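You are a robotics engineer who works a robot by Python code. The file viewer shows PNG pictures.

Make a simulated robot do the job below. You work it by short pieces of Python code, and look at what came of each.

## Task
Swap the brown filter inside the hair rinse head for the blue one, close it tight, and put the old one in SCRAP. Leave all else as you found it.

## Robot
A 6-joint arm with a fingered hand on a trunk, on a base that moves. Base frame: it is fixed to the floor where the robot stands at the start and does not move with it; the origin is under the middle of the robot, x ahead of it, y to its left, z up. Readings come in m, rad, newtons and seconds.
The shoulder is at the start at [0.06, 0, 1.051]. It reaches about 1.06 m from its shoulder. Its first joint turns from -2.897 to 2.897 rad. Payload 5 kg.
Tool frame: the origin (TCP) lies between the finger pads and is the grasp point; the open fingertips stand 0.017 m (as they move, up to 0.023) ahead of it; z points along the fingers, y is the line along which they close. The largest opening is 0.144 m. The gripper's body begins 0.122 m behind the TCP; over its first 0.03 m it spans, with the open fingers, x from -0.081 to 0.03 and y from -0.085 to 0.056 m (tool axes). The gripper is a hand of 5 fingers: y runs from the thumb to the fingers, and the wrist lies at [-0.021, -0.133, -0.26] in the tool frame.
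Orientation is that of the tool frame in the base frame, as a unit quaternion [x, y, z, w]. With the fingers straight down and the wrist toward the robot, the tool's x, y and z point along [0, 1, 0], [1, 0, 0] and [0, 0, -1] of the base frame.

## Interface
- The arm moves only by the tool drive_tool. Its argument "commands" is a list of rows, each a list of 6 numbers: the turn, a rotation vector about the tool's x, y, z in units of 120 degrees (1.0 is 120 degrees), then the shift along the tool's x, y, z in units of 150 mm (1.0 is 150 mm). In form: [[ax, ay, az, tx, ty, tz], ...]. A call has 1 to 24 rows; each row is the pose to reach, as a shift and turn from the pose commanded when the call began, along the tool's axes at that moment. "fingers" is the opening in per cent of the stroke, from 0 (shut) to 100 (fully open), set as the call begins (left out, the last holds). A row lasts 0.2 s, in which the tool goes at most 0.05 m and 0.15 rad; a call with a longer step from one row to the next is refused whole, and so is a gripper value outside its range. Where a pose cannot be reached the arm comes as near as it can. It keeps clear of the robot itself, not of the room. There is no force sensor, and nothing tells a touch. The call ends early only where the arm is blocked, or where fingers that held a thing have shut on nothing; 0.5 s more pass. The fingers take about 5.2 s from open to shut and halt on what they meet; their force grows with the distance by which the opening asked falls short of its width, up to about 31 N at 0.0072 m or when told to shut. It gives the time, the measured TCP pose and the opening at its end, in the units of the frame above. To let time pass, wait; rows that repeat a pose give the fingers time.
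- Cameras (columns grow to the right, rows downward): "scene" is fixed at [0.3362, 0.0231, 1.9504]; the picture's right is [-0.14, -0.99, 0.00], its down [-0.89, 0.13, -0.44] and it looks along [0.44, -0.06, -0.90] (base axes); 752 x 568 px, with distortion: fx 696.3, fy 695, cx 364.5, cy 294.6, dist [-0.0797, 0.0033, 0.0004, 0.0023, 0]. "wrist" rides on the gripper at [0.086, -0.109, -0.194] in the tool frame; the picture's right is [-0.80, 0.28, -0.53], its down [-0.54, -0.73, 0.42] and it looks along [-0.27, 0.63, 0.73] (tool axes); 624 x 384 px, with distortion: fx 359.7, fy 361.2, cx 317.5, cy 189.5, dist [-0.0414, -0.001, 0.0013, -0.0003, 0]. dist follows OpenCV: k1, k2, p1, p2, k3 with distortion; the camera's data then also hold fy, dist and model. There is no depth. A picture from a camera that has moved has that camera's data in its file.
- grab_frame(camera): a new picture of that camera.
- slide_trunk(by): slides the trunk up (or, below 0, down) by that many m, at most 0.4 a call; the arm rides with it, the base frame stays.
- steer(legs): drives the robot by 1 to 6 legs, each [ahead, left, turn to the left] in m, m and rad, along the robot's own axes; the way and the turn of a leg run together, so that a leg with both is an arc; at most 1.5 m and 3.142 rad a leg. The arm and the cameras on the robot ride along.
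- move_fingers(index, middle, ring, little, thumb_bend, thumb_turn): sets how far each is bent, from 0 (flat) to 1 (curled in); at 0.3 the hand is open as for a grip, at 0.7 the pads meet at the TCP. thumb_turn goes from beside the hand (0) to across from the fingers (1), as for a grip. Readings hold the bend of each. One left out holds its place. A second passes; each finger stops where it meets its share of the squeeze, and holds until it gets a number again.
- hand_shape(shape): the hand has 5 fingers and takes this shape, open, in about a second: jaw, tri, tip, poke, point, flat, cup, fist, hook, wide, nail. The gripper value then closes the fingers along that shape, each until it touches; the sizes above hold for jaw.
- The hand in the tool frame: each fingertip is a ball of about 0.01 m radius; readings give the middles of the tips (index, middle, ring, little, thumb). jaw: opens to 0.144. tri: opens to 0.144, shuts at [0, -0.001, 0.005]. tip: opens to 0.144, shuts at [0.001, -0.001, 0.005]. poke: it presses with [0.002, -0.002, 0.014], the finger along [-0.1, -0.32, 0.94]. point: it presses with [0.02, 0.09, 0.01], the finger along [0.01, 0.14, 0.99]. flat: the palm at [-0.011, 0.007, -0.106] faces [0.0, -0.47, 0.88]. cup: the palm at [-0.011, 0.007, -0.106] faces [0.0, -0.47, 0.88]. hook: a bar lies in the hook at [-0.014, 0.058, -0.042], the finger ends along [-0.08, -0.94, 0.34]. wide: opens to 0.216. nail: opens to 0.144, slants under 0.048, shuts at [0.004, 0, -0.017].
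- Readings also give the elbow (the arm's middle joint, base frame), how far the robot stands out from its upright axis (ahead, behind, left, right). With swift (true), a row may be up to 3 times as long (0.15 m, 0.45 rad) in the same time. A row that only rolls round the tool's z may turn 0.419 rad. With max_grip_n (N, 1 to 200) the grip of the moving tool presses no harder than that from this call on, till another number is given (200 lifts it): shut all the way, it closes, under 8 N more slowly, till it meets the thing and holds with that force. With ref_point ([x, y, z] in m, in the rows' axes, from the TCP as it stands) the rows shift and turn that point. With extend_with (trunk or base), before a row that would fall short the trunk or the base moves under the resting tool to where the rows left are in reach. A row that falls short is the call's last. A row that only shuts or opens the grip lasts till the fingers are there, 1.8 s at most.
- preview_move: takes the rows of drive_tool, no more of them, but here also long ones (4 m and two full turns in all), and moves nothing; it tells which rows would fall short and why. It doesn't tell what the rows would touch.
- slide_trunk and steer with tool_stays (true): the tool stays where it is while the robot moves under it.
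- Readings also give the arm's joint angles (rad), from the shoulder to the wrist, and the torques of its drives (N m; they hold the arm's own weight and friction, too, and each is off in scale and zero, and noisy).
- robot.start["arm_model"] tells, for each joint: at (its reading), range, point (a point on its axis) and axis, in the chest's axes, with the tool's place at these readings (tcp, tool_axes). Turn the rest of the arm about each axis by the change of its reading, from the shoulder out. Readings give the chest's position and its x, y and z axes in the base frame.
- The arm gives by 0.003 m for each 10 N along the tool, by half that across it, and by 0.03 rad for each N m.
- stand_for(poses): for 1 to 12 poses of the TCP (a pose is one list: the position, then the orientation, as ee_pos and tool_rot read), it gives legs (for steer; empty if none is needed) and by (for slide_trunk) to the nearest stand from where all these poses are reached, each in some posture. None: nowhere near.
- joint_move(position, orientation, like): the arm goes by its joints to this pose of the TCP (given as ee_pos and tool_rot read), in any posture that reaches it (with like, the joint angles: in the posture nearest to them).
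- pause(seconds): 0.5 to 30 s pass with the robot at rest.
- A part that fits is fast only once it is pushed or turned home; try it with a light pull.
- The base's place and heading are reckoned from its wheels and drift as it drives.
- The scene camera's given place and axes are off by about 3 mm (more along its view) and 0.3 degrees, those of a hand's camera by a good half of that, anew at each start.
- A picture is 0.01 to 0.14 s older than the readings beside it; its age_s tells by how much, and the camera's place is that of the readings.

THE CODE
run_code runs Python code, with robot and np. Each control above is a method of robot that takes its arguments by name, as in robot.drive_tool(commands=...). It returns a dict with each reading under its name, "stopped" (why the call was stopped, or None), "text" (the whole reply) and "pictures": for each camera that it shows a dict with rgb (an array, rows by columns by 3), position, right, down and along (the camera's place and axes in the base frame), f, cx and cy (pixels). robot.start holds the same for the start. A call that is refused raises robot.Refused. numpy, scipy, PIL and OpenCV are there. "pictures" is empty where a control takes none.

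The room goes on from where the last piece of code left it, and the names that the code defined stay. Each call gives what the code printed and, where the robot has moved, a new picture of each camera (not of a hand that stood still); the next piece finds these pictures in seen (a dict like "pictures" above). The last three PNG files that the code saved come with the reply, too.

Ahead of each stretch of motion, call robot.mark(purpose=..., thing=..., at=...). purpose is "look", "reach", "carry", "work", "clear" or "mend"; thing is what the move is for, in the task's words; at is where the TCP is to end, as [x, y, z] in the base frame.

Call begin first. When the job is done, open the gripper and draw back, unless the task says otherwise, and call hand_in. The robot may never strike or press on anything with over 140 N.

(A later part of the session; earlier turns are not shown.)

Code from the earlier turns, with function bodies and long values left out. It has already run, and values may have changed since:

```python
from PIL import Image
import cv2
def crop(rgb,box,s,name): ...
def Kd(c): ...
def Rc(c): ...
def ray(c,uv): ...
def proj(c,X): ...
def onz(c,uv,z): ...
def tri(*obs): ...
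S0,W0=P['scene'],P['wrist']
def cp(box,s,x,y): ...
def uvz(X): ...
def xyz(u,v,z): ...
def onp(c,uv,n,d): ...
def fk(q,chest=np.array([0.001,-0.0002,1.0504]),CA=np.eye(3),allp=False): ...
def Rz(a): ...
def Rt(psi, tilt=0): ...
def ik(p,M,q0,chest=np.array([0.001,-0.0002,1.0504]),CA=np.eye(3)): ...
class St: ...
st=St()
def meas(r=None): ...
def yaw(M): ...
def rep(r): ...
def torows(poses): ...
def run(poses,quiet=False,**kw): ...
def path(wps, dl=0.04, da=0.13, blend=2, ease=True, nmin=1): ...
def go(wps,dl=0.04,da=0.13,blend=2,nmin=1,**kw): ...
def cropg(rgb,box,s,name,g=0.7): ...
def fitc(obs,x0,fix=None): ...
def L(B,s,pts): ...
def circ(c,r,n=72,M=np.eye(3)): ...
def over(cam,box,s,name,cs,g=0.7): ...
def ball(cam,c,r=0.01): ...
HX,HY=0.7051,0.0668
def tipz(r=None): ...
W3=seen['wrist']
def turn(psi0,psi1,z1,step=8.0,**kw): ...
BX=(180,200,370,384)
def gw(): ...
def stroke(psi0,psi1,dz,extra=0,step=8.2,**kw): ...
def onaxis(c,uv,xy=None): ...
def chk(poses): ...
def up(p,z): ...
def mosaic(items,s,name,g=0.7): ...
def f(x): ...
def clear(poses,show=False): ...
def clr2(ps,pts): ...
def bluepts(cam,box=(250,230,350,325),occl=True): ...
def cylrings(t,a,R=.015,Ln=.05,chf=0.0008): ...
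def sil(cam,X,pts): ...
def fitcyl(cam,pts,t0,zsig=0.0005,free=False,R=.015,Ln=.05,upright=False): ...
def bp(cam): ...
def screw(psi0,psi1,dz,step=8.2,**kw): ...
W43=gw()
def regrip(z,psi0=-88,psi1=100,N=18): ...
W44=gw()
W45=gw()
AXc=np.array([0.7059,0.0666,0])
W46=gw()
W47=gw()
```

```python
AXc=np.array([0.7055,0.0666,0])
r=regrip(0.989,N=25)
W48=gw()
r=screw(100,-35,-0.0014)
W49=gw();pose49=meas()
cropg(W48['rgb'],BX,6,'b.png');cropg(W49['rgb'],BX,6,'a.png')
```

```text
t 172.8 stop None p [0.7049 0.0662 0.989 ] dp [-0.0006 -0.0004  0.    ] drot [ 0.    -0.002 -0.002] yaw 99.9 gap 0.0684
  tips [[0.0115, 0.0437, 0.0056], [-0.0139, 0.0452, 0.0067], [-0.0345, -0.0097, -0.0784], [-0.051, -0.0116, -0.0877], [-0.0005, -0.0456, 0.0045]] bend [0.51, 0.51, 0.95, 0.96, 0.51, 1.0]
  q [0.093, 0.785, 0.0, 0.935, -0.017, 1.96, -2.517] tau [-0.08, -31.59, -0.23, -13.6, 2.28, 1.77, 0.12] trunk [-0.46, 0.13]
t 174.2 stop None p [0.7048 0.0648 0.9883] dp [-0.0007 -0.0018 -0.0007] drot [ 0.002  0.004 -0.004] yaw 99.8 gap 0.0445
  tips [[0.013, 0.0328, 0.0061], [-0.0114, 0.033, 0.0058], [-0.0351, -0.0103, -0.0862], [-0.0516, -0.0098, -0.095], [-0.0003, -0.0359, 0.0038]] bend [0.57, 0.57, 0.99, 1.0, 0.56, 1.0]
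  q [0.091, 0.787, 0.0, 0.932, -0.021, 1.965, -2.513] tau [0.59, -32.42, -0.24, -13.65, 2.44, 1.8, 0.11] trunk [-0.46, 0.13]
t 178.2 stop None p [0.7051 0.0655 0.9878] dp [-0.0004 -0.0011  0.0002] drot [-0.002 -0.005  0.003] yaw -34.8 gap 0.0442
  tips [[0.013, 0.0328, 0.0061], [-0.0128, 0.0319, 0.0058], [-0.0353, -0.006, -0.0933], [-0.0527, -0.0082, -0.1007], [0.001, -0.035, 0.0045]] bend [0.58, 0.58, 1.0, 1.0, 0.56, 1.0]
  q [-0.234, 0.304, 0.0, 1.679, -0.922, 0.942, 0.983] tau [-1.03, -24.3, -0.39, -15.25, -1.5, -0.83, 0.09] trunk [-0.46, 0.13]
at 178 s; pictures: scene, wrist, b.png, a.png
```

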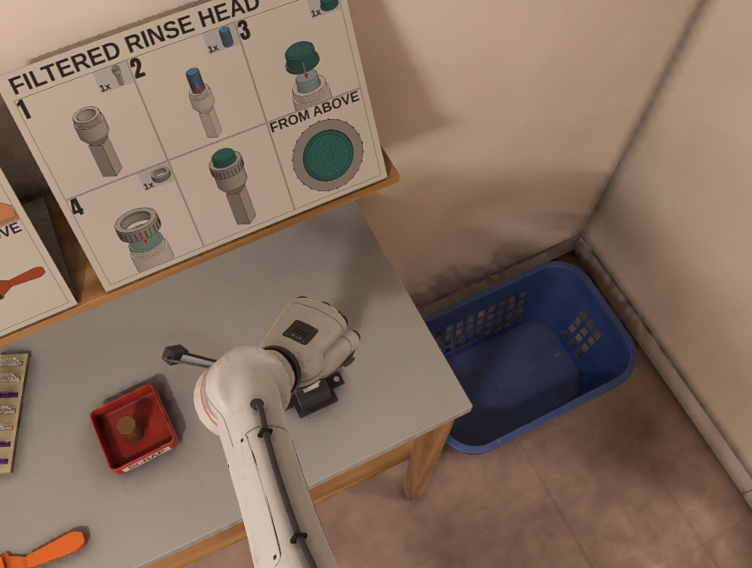

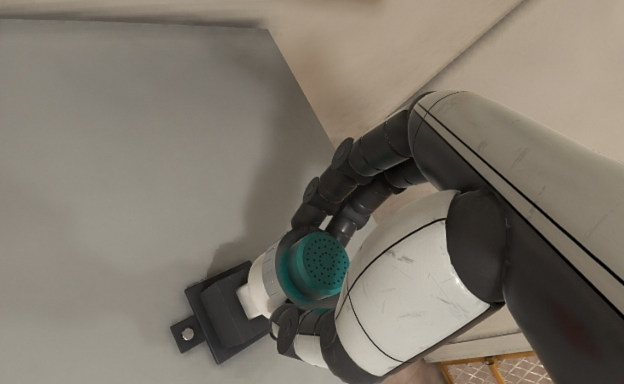

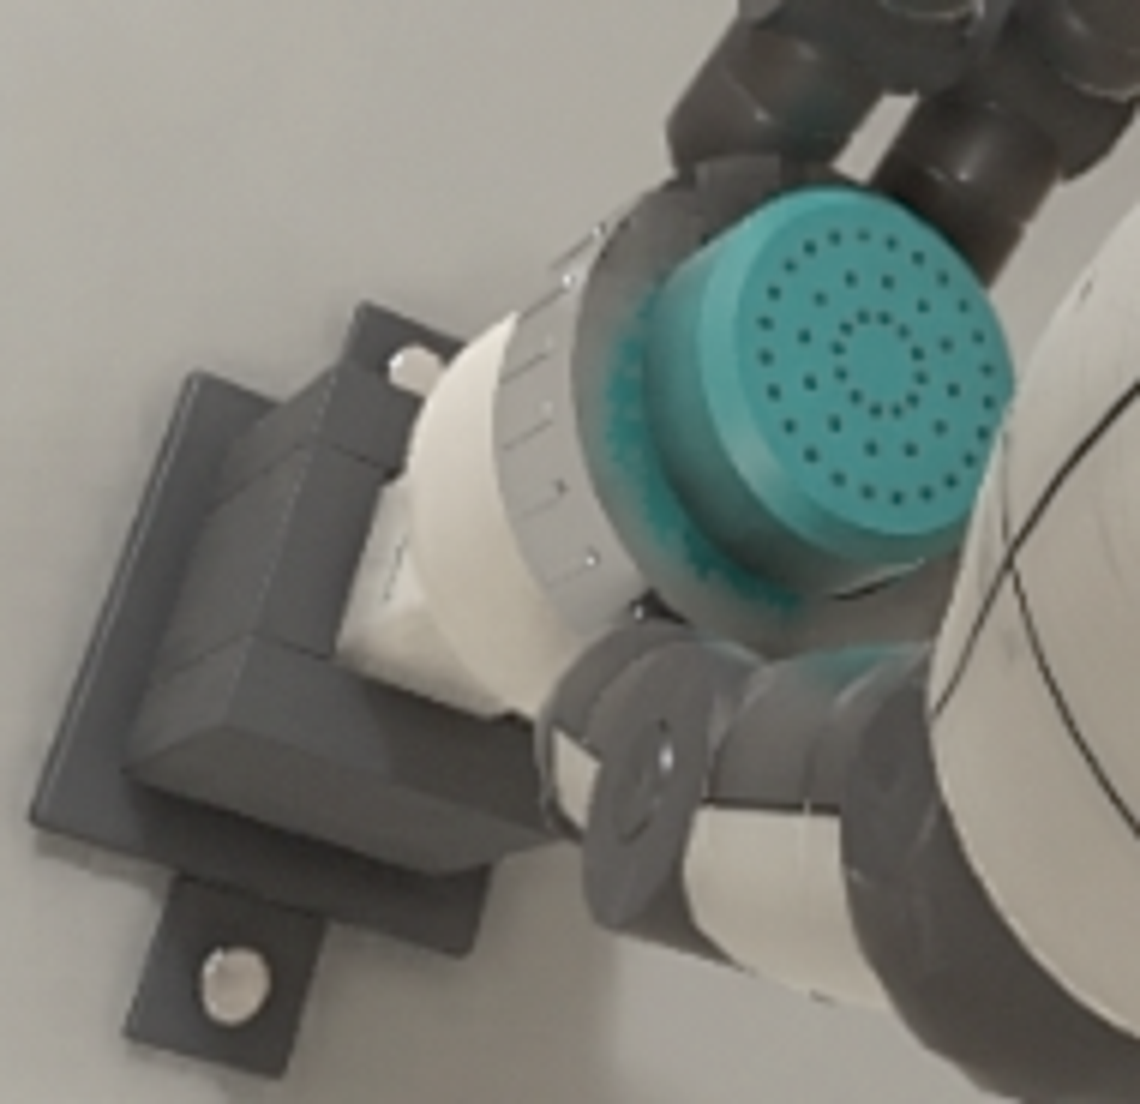

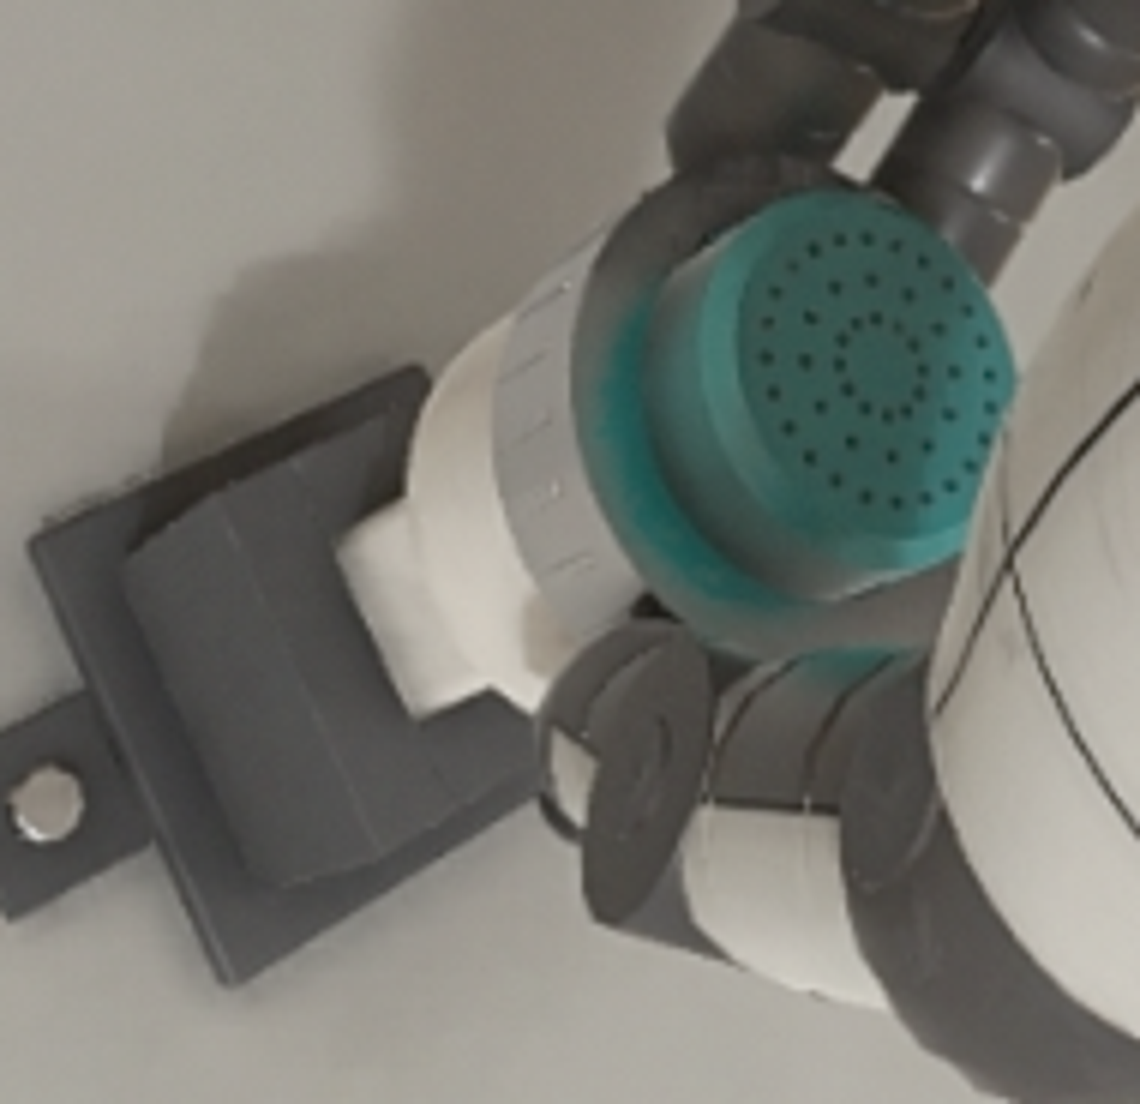

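```python
psi=-35;Ws=[]
for nx in (-55,-72,-88):
    r=screw(psi,nx,-0.00015,step=6);psi=nx;Ws.append(gw())
    if r['stopped'] or abs(r['joint torques'][6]-0.1)>0.3: break
print(psi)
for w,n in zip(Ws,'abc'): cropg(w['rgb'],BX,6,n+'.png')
```

```text
t 179.7 stop None p [0.7052 0.0656 0.9876] dp [-0.0003 -0.001   0.0001] drot [-0.006 -0.006  0.007] yaw -54.6 gap 0.0439
  tips [[0.013, 0.0328, 0.0061], [-0.0125, 0.0331, 0.0053], [-0.0353, -0.006, -0.0933], [-0.0527, -0.0082, -0.1007], [0.0007, -0.0351, 0.0039]] bend [0.58, 0.57, 1.0, 1.0, 0.56, 1.0]
  q [-0.288, 0.401, 0.0, 1.543, -1.065, 1.265, 1.203] tau [-1.59, -25.59, -0.34, -13.15, -1.17, -0.02, 0.19] trunk [-0.46, 0.13]
t 181.0 stop None p [0.7062 0.067  0.9868] dp [ 0.0007  0.0004 -0.0005] drot [-0.006 -0.001  0.021] yaw -70.8 gap 0.0435
  tips [[0.0143, 0.032, 0.0062], [-0.0105, 0.0342, 0.0057], [-0.0353, -0.006, -0.0933], [-0.0527, -0.0082, -0.1007], [-0.0036, -0.035, 0.0041]] bend [0.58, 0.57, 1.0, 1.0, 0.59, 1.0]
  q [-0.309, 0.51, 0.0, 1.382, -1.133, 1.545, 1.295] tau [0.02, -27.31, -0.36, -11.69, -1.1, 1.28, 0.32] trunk [-0.46, 0.13]
t 182.1 stop None p [0.71   0.0661 0.9893] dp [ 0.0045 -0.0005  0.0021] drot [-0.006 -0.01   0.027] yaw -86.4 gap 0.0424
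  tips [[0.0132, 0.0274, 0.0055], [-0.0122, 0.0343, 0.0052], [-0.0353, -0.006, -0.0933], [-0.0527, -0.0082, -0.1007], [0.0078, -0.0326, 0.0042]] bend [0.6, 0.56, 1.0, 1.0, 0.58, 0.98]
  q [-0.312, 0.62, 0.0, 1.206, -1.203, 1.819, 1.36] tau [0.09, -28.62, -0.35, -8.96, -0.81, 3.64, -0.23] trunk [-0.46, 0.13]
-88
at 182 s; pictures: scene, wrist, a.png, b.png, c.png
```

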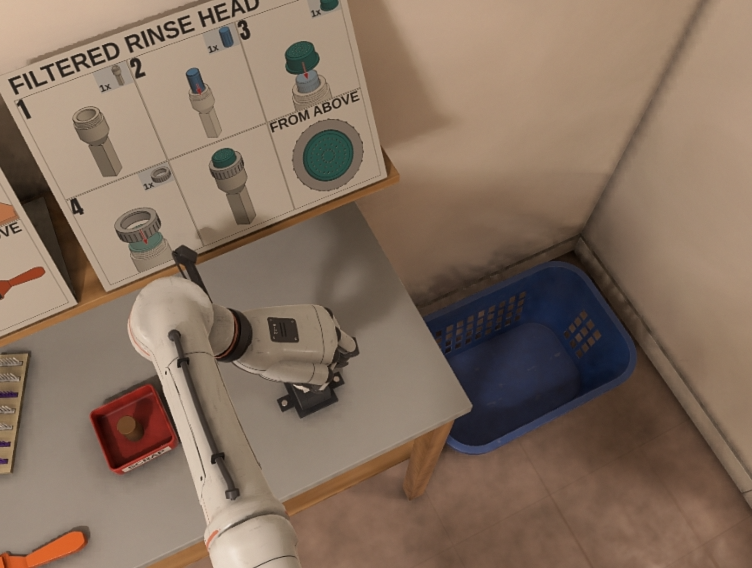

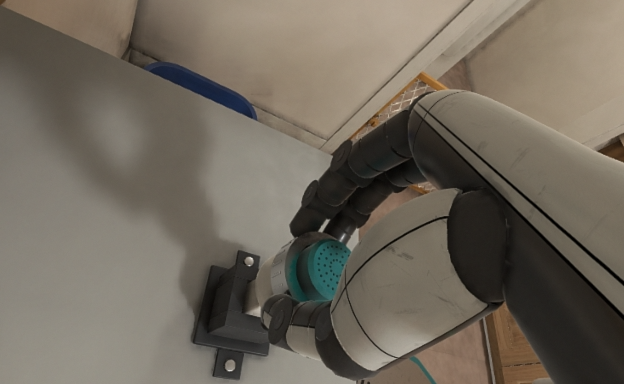

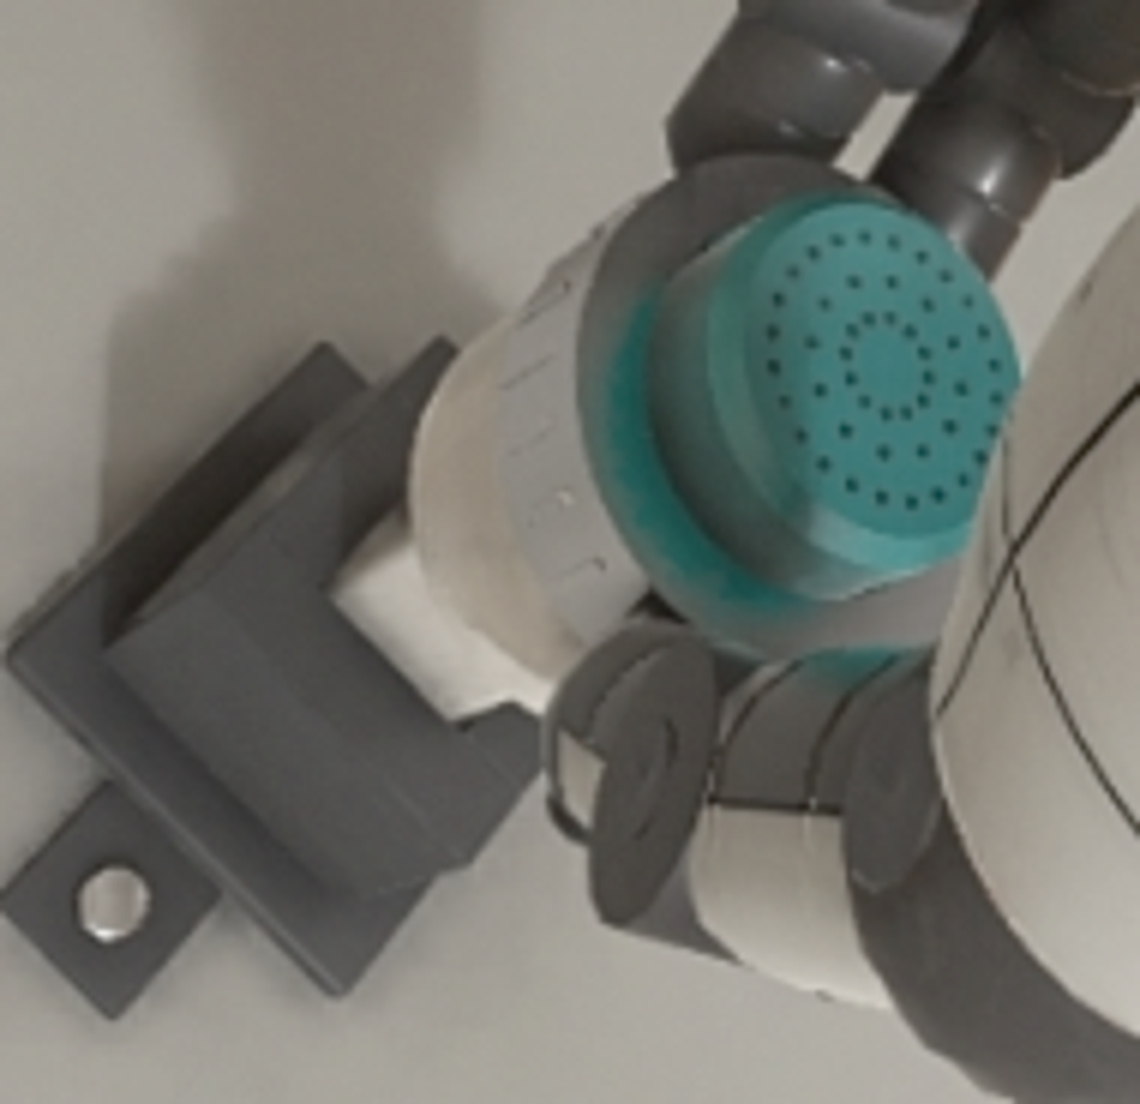

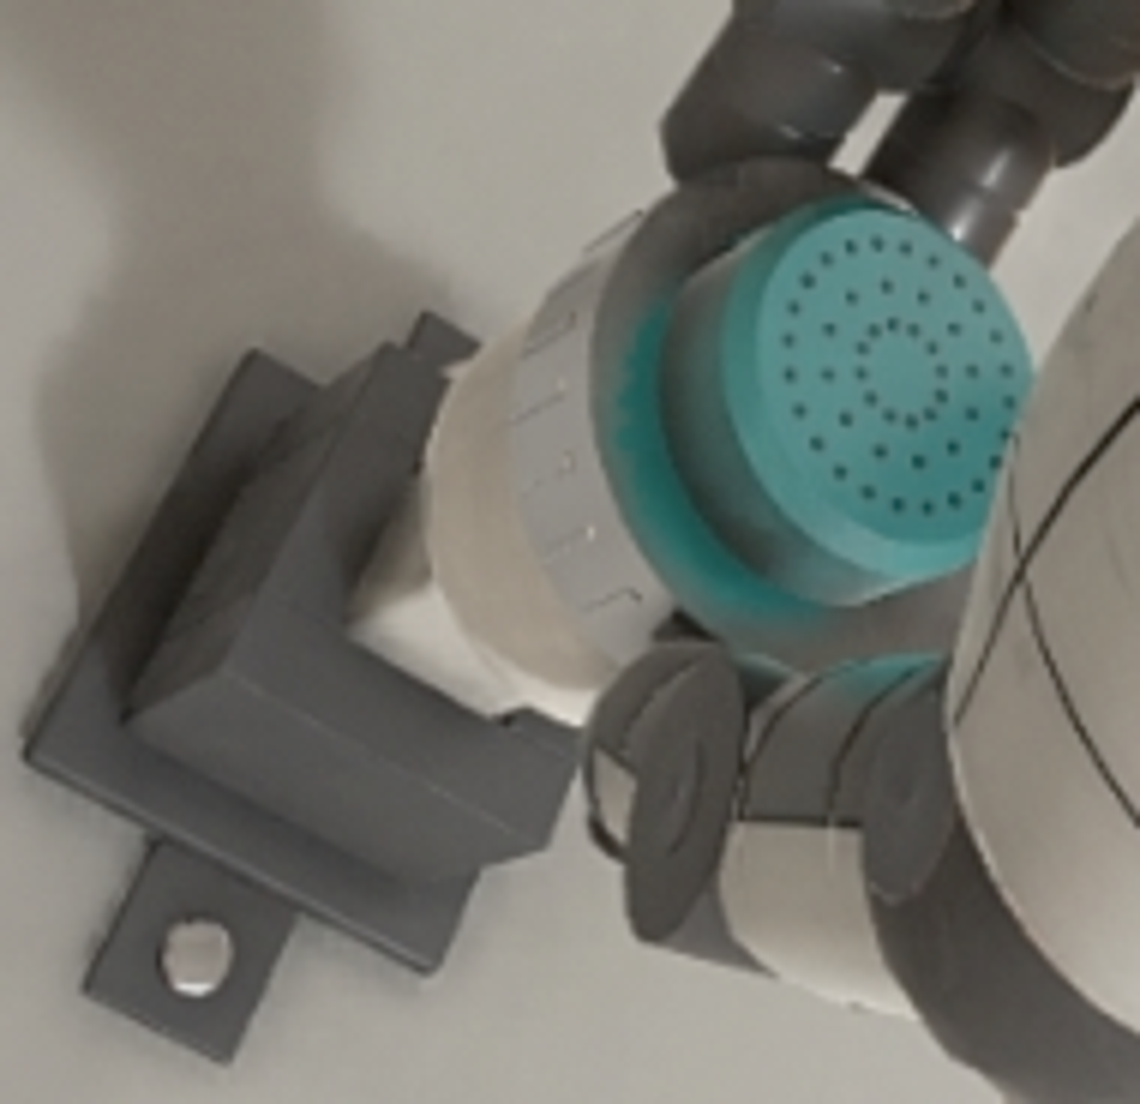

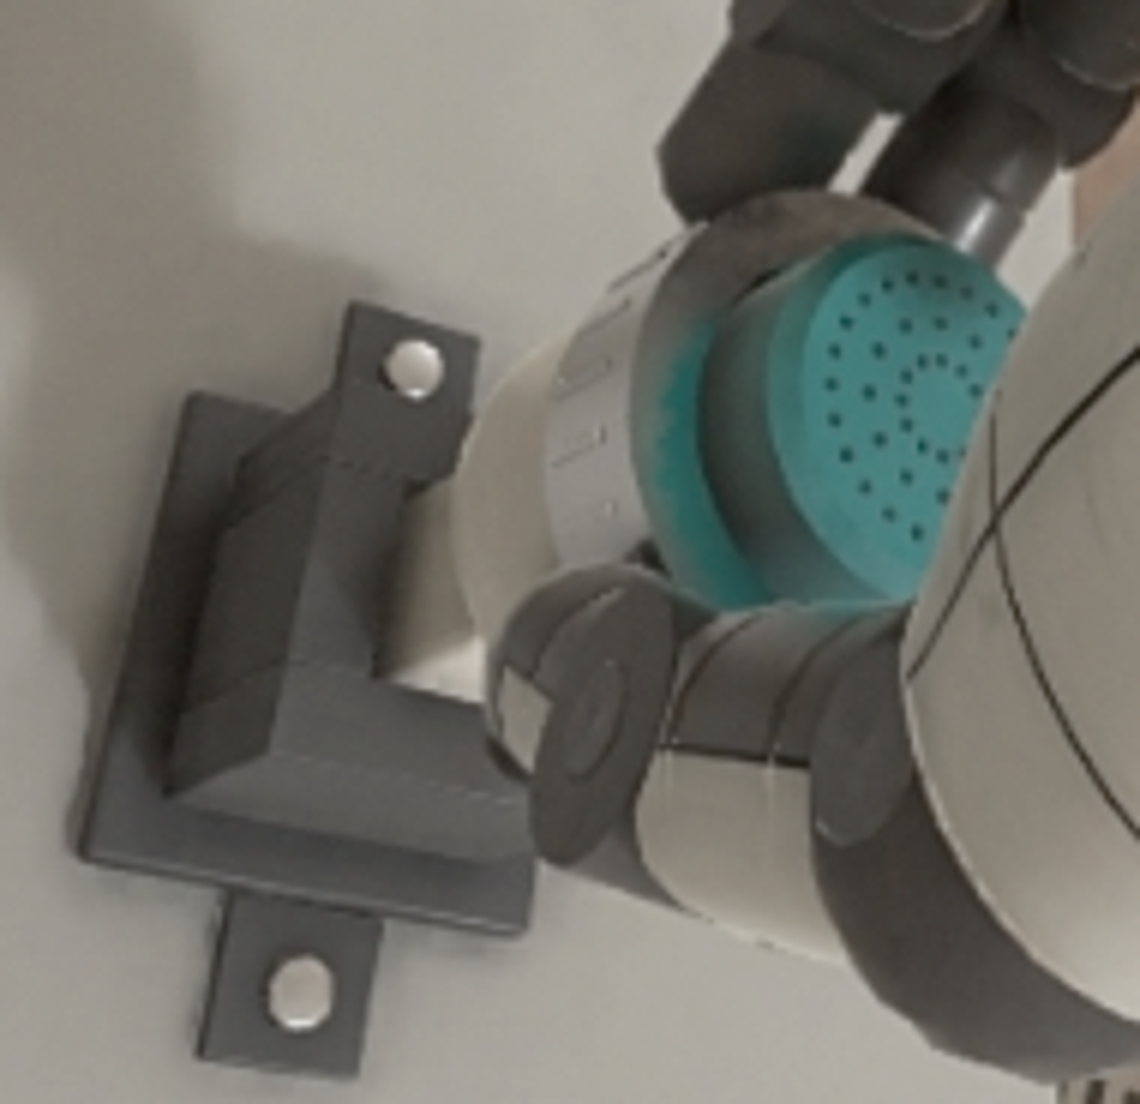

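```python
robot.mark(purpose='clear',thing='ring of the hair rinse head',at=[0.56,-0.12,1.13])
r=run([(st.p,st.R)],fingers=58)
W50=gw();pose50=meas()
mosaic([(W3,(225,205,365,340)),(W50,(225,205,365,340))],5,'b.png');cropg(W50['rgb'],BX,6,'a.png')
```

```text
t 183.8 stop None p [0.703  0.0652 0.9866] dp [-0.0025 -0.0014 -0.0006] drot [-0.004  0.002  0.001] yaw -87.9 gap 0.0837
  tips [[0.0122, 0.052, 0.0045], [-0.0124, 0.052, 0.0067], [-0.0363, -0.0085, -0.0803], [-0.0513, -0.011, -0.089], [-0.0007, -0.053, 0.0045]] bend [0.47, 0.47, 0.96, 0.97, 0.47, 1.0]
  q [-0.311, 0.63, 0.0, 1.196, -1.206, 1.85, 1.354] tau [0.42, -28.99, -0.36, -13.14, -2.47, -0.4, 0.1] trunk [-0.46, 0.13]
at 184 s; pictures: scene, wrist, b.png, a.png
```

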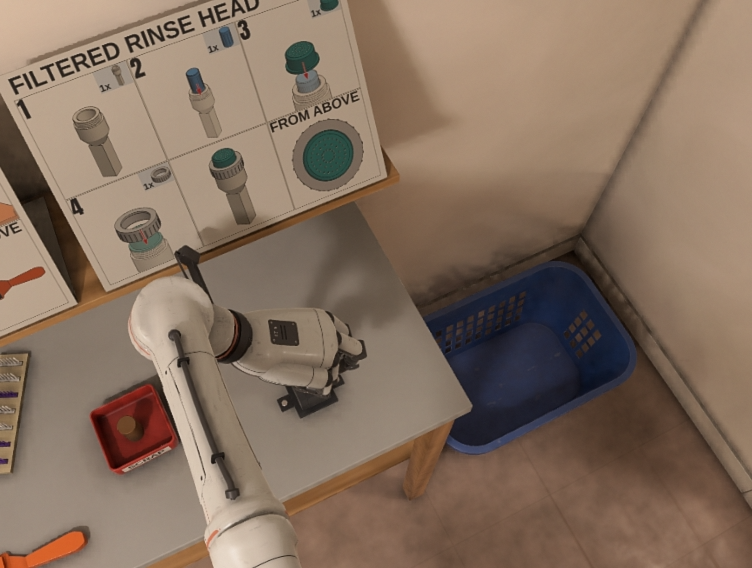

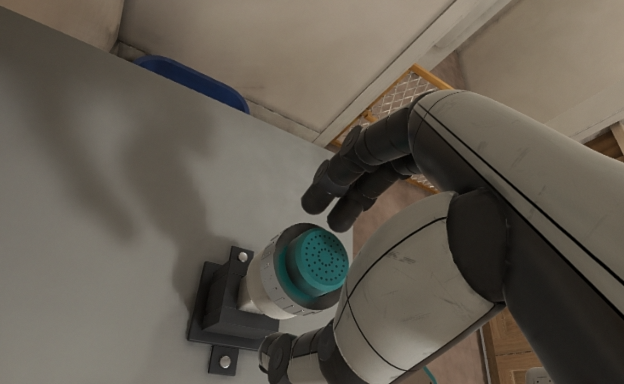

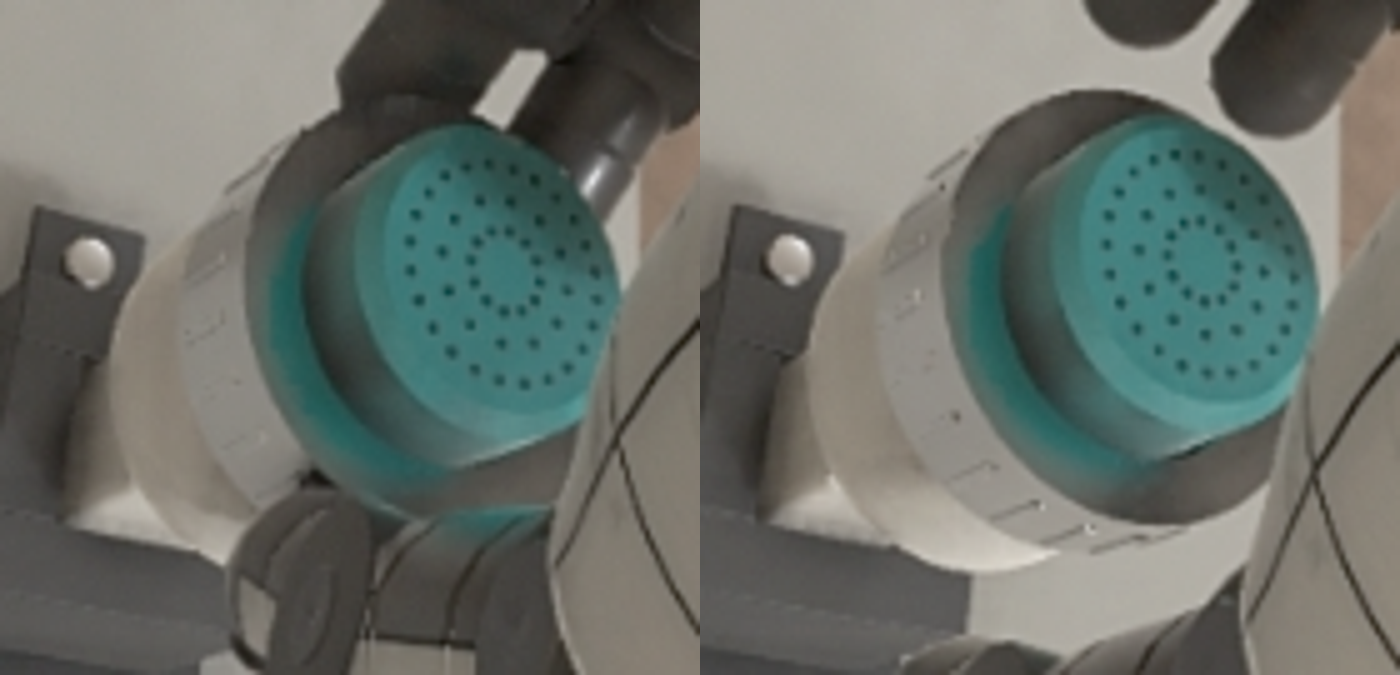

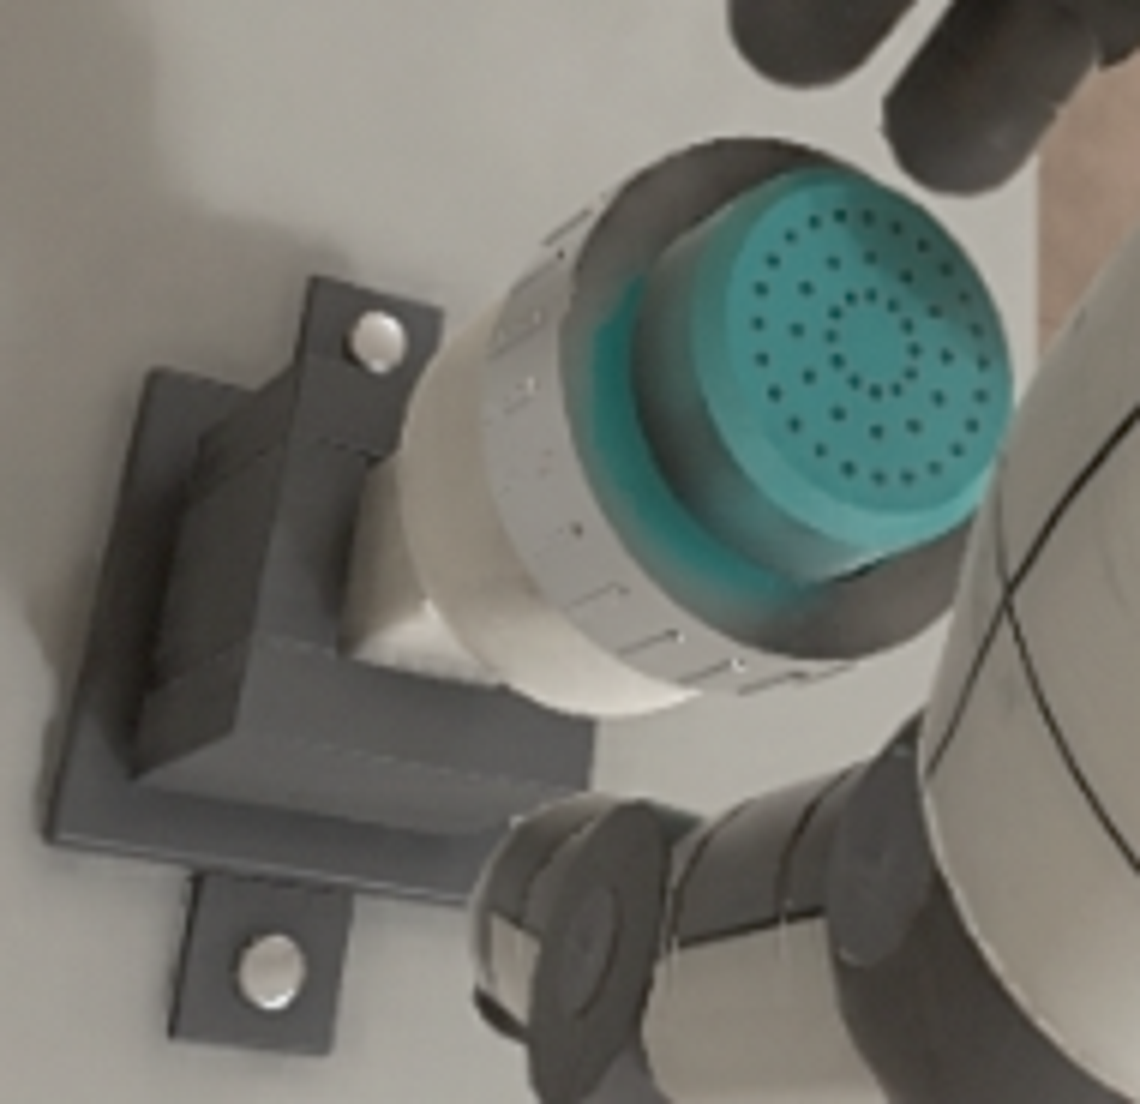

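```python
E=np.array([0.52,-0.16,1.13])
robot.mark(purpose='clear',thing='hair rinse head',at=list(E))
ps=path([(up(st.p,1.05),Rt(-86),0.02),(E,Rt(-15))],dl=0.04)
o=clear(ps)
if chk(ps): r=run(ps,fingers=100)
SF=robot.grab_frame(camera='scene')['pictures']['scene']
mosaic([(S0,(265,335,355,425)),(SF,(265,335,355,425))],7,'a.png',1)
d=np.abs(cv2.GaussianBlur(SF['rgb'],(0,0),1).astype(float)-cv2.GaussianBlur(S0['rgb'],(0,0),1)).max(2)
Image.fromarray(np.clip(d*4,0,255).astype(np.uint8)).save('b.png')
```

```text
shelf 0.022 head 0.046 ik 0.0 dq 0.34
ik err 0.0 max dq 0.34 q [ 0.42 -0.27  0.    1.96 -0.12  0.95 -0.47]
t 187.8 stop None p [ 0.5172 -0.1601  1.1294] dp [-0.0028 -0.0001 -0.0006] drot [-0.001 -0.006 -0.005] yaw -15.3 gap 0.1364
  tips [[0.0127, 0.0785, 0.006], [-0.0126, 0.0822, 0.0062], [-0.0358, -0.0095, -0.0794], [-0.0516, -0.0121, -0.0883], [-0.0001, -0.0834, 0.0026]] bend [0.31, 0.3, 0.95, 0.96, 0.34, 0.97]
  q [0.426, -0.274, 0.0, 1.97, -0.113, 0.941, -0.471] tau [0.04, -12.46, -0.27, -16.15, 0.45, -1.71, 0.12] trunk [-0.46, 0.13]
at 189 s; pictures: scene, wrist, a.png, b.png
```

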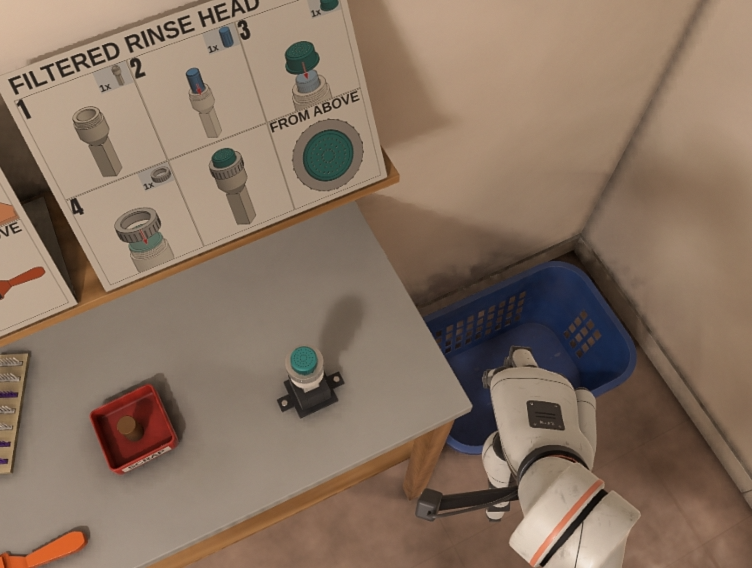

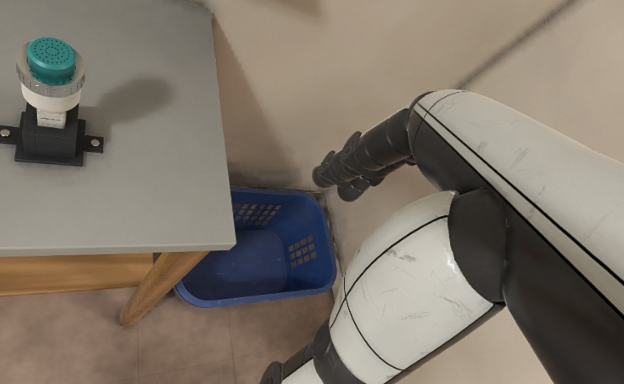

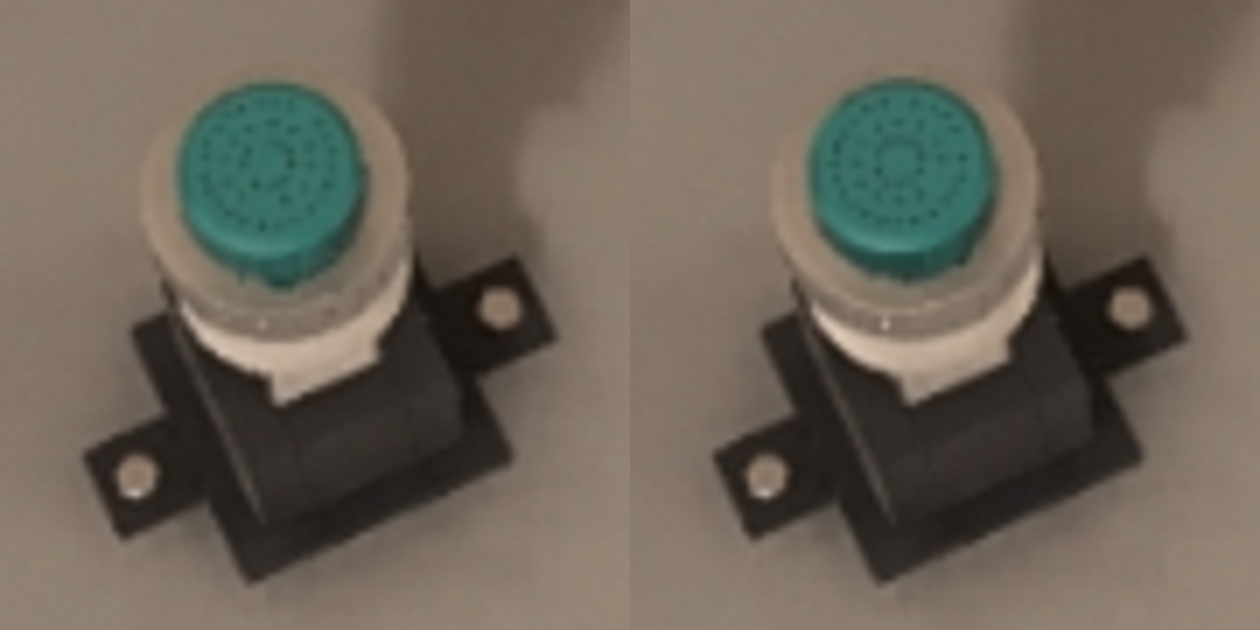

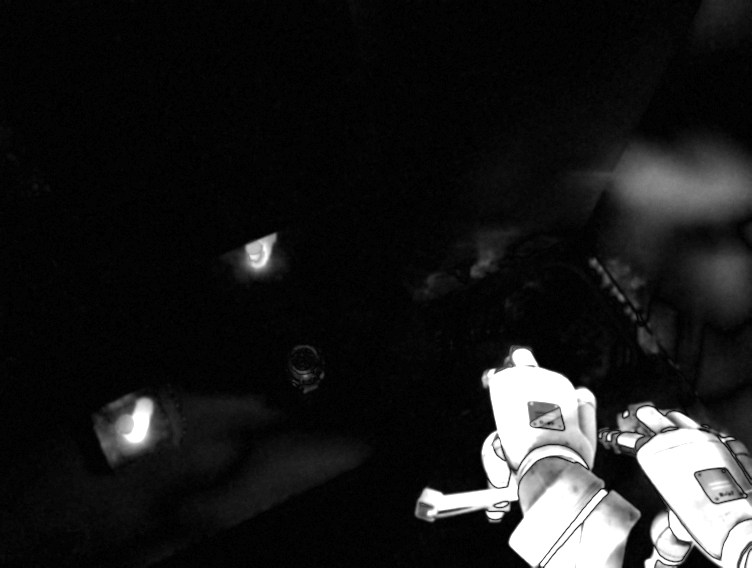

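Request:
hand_in()

```text
Handed in.
```

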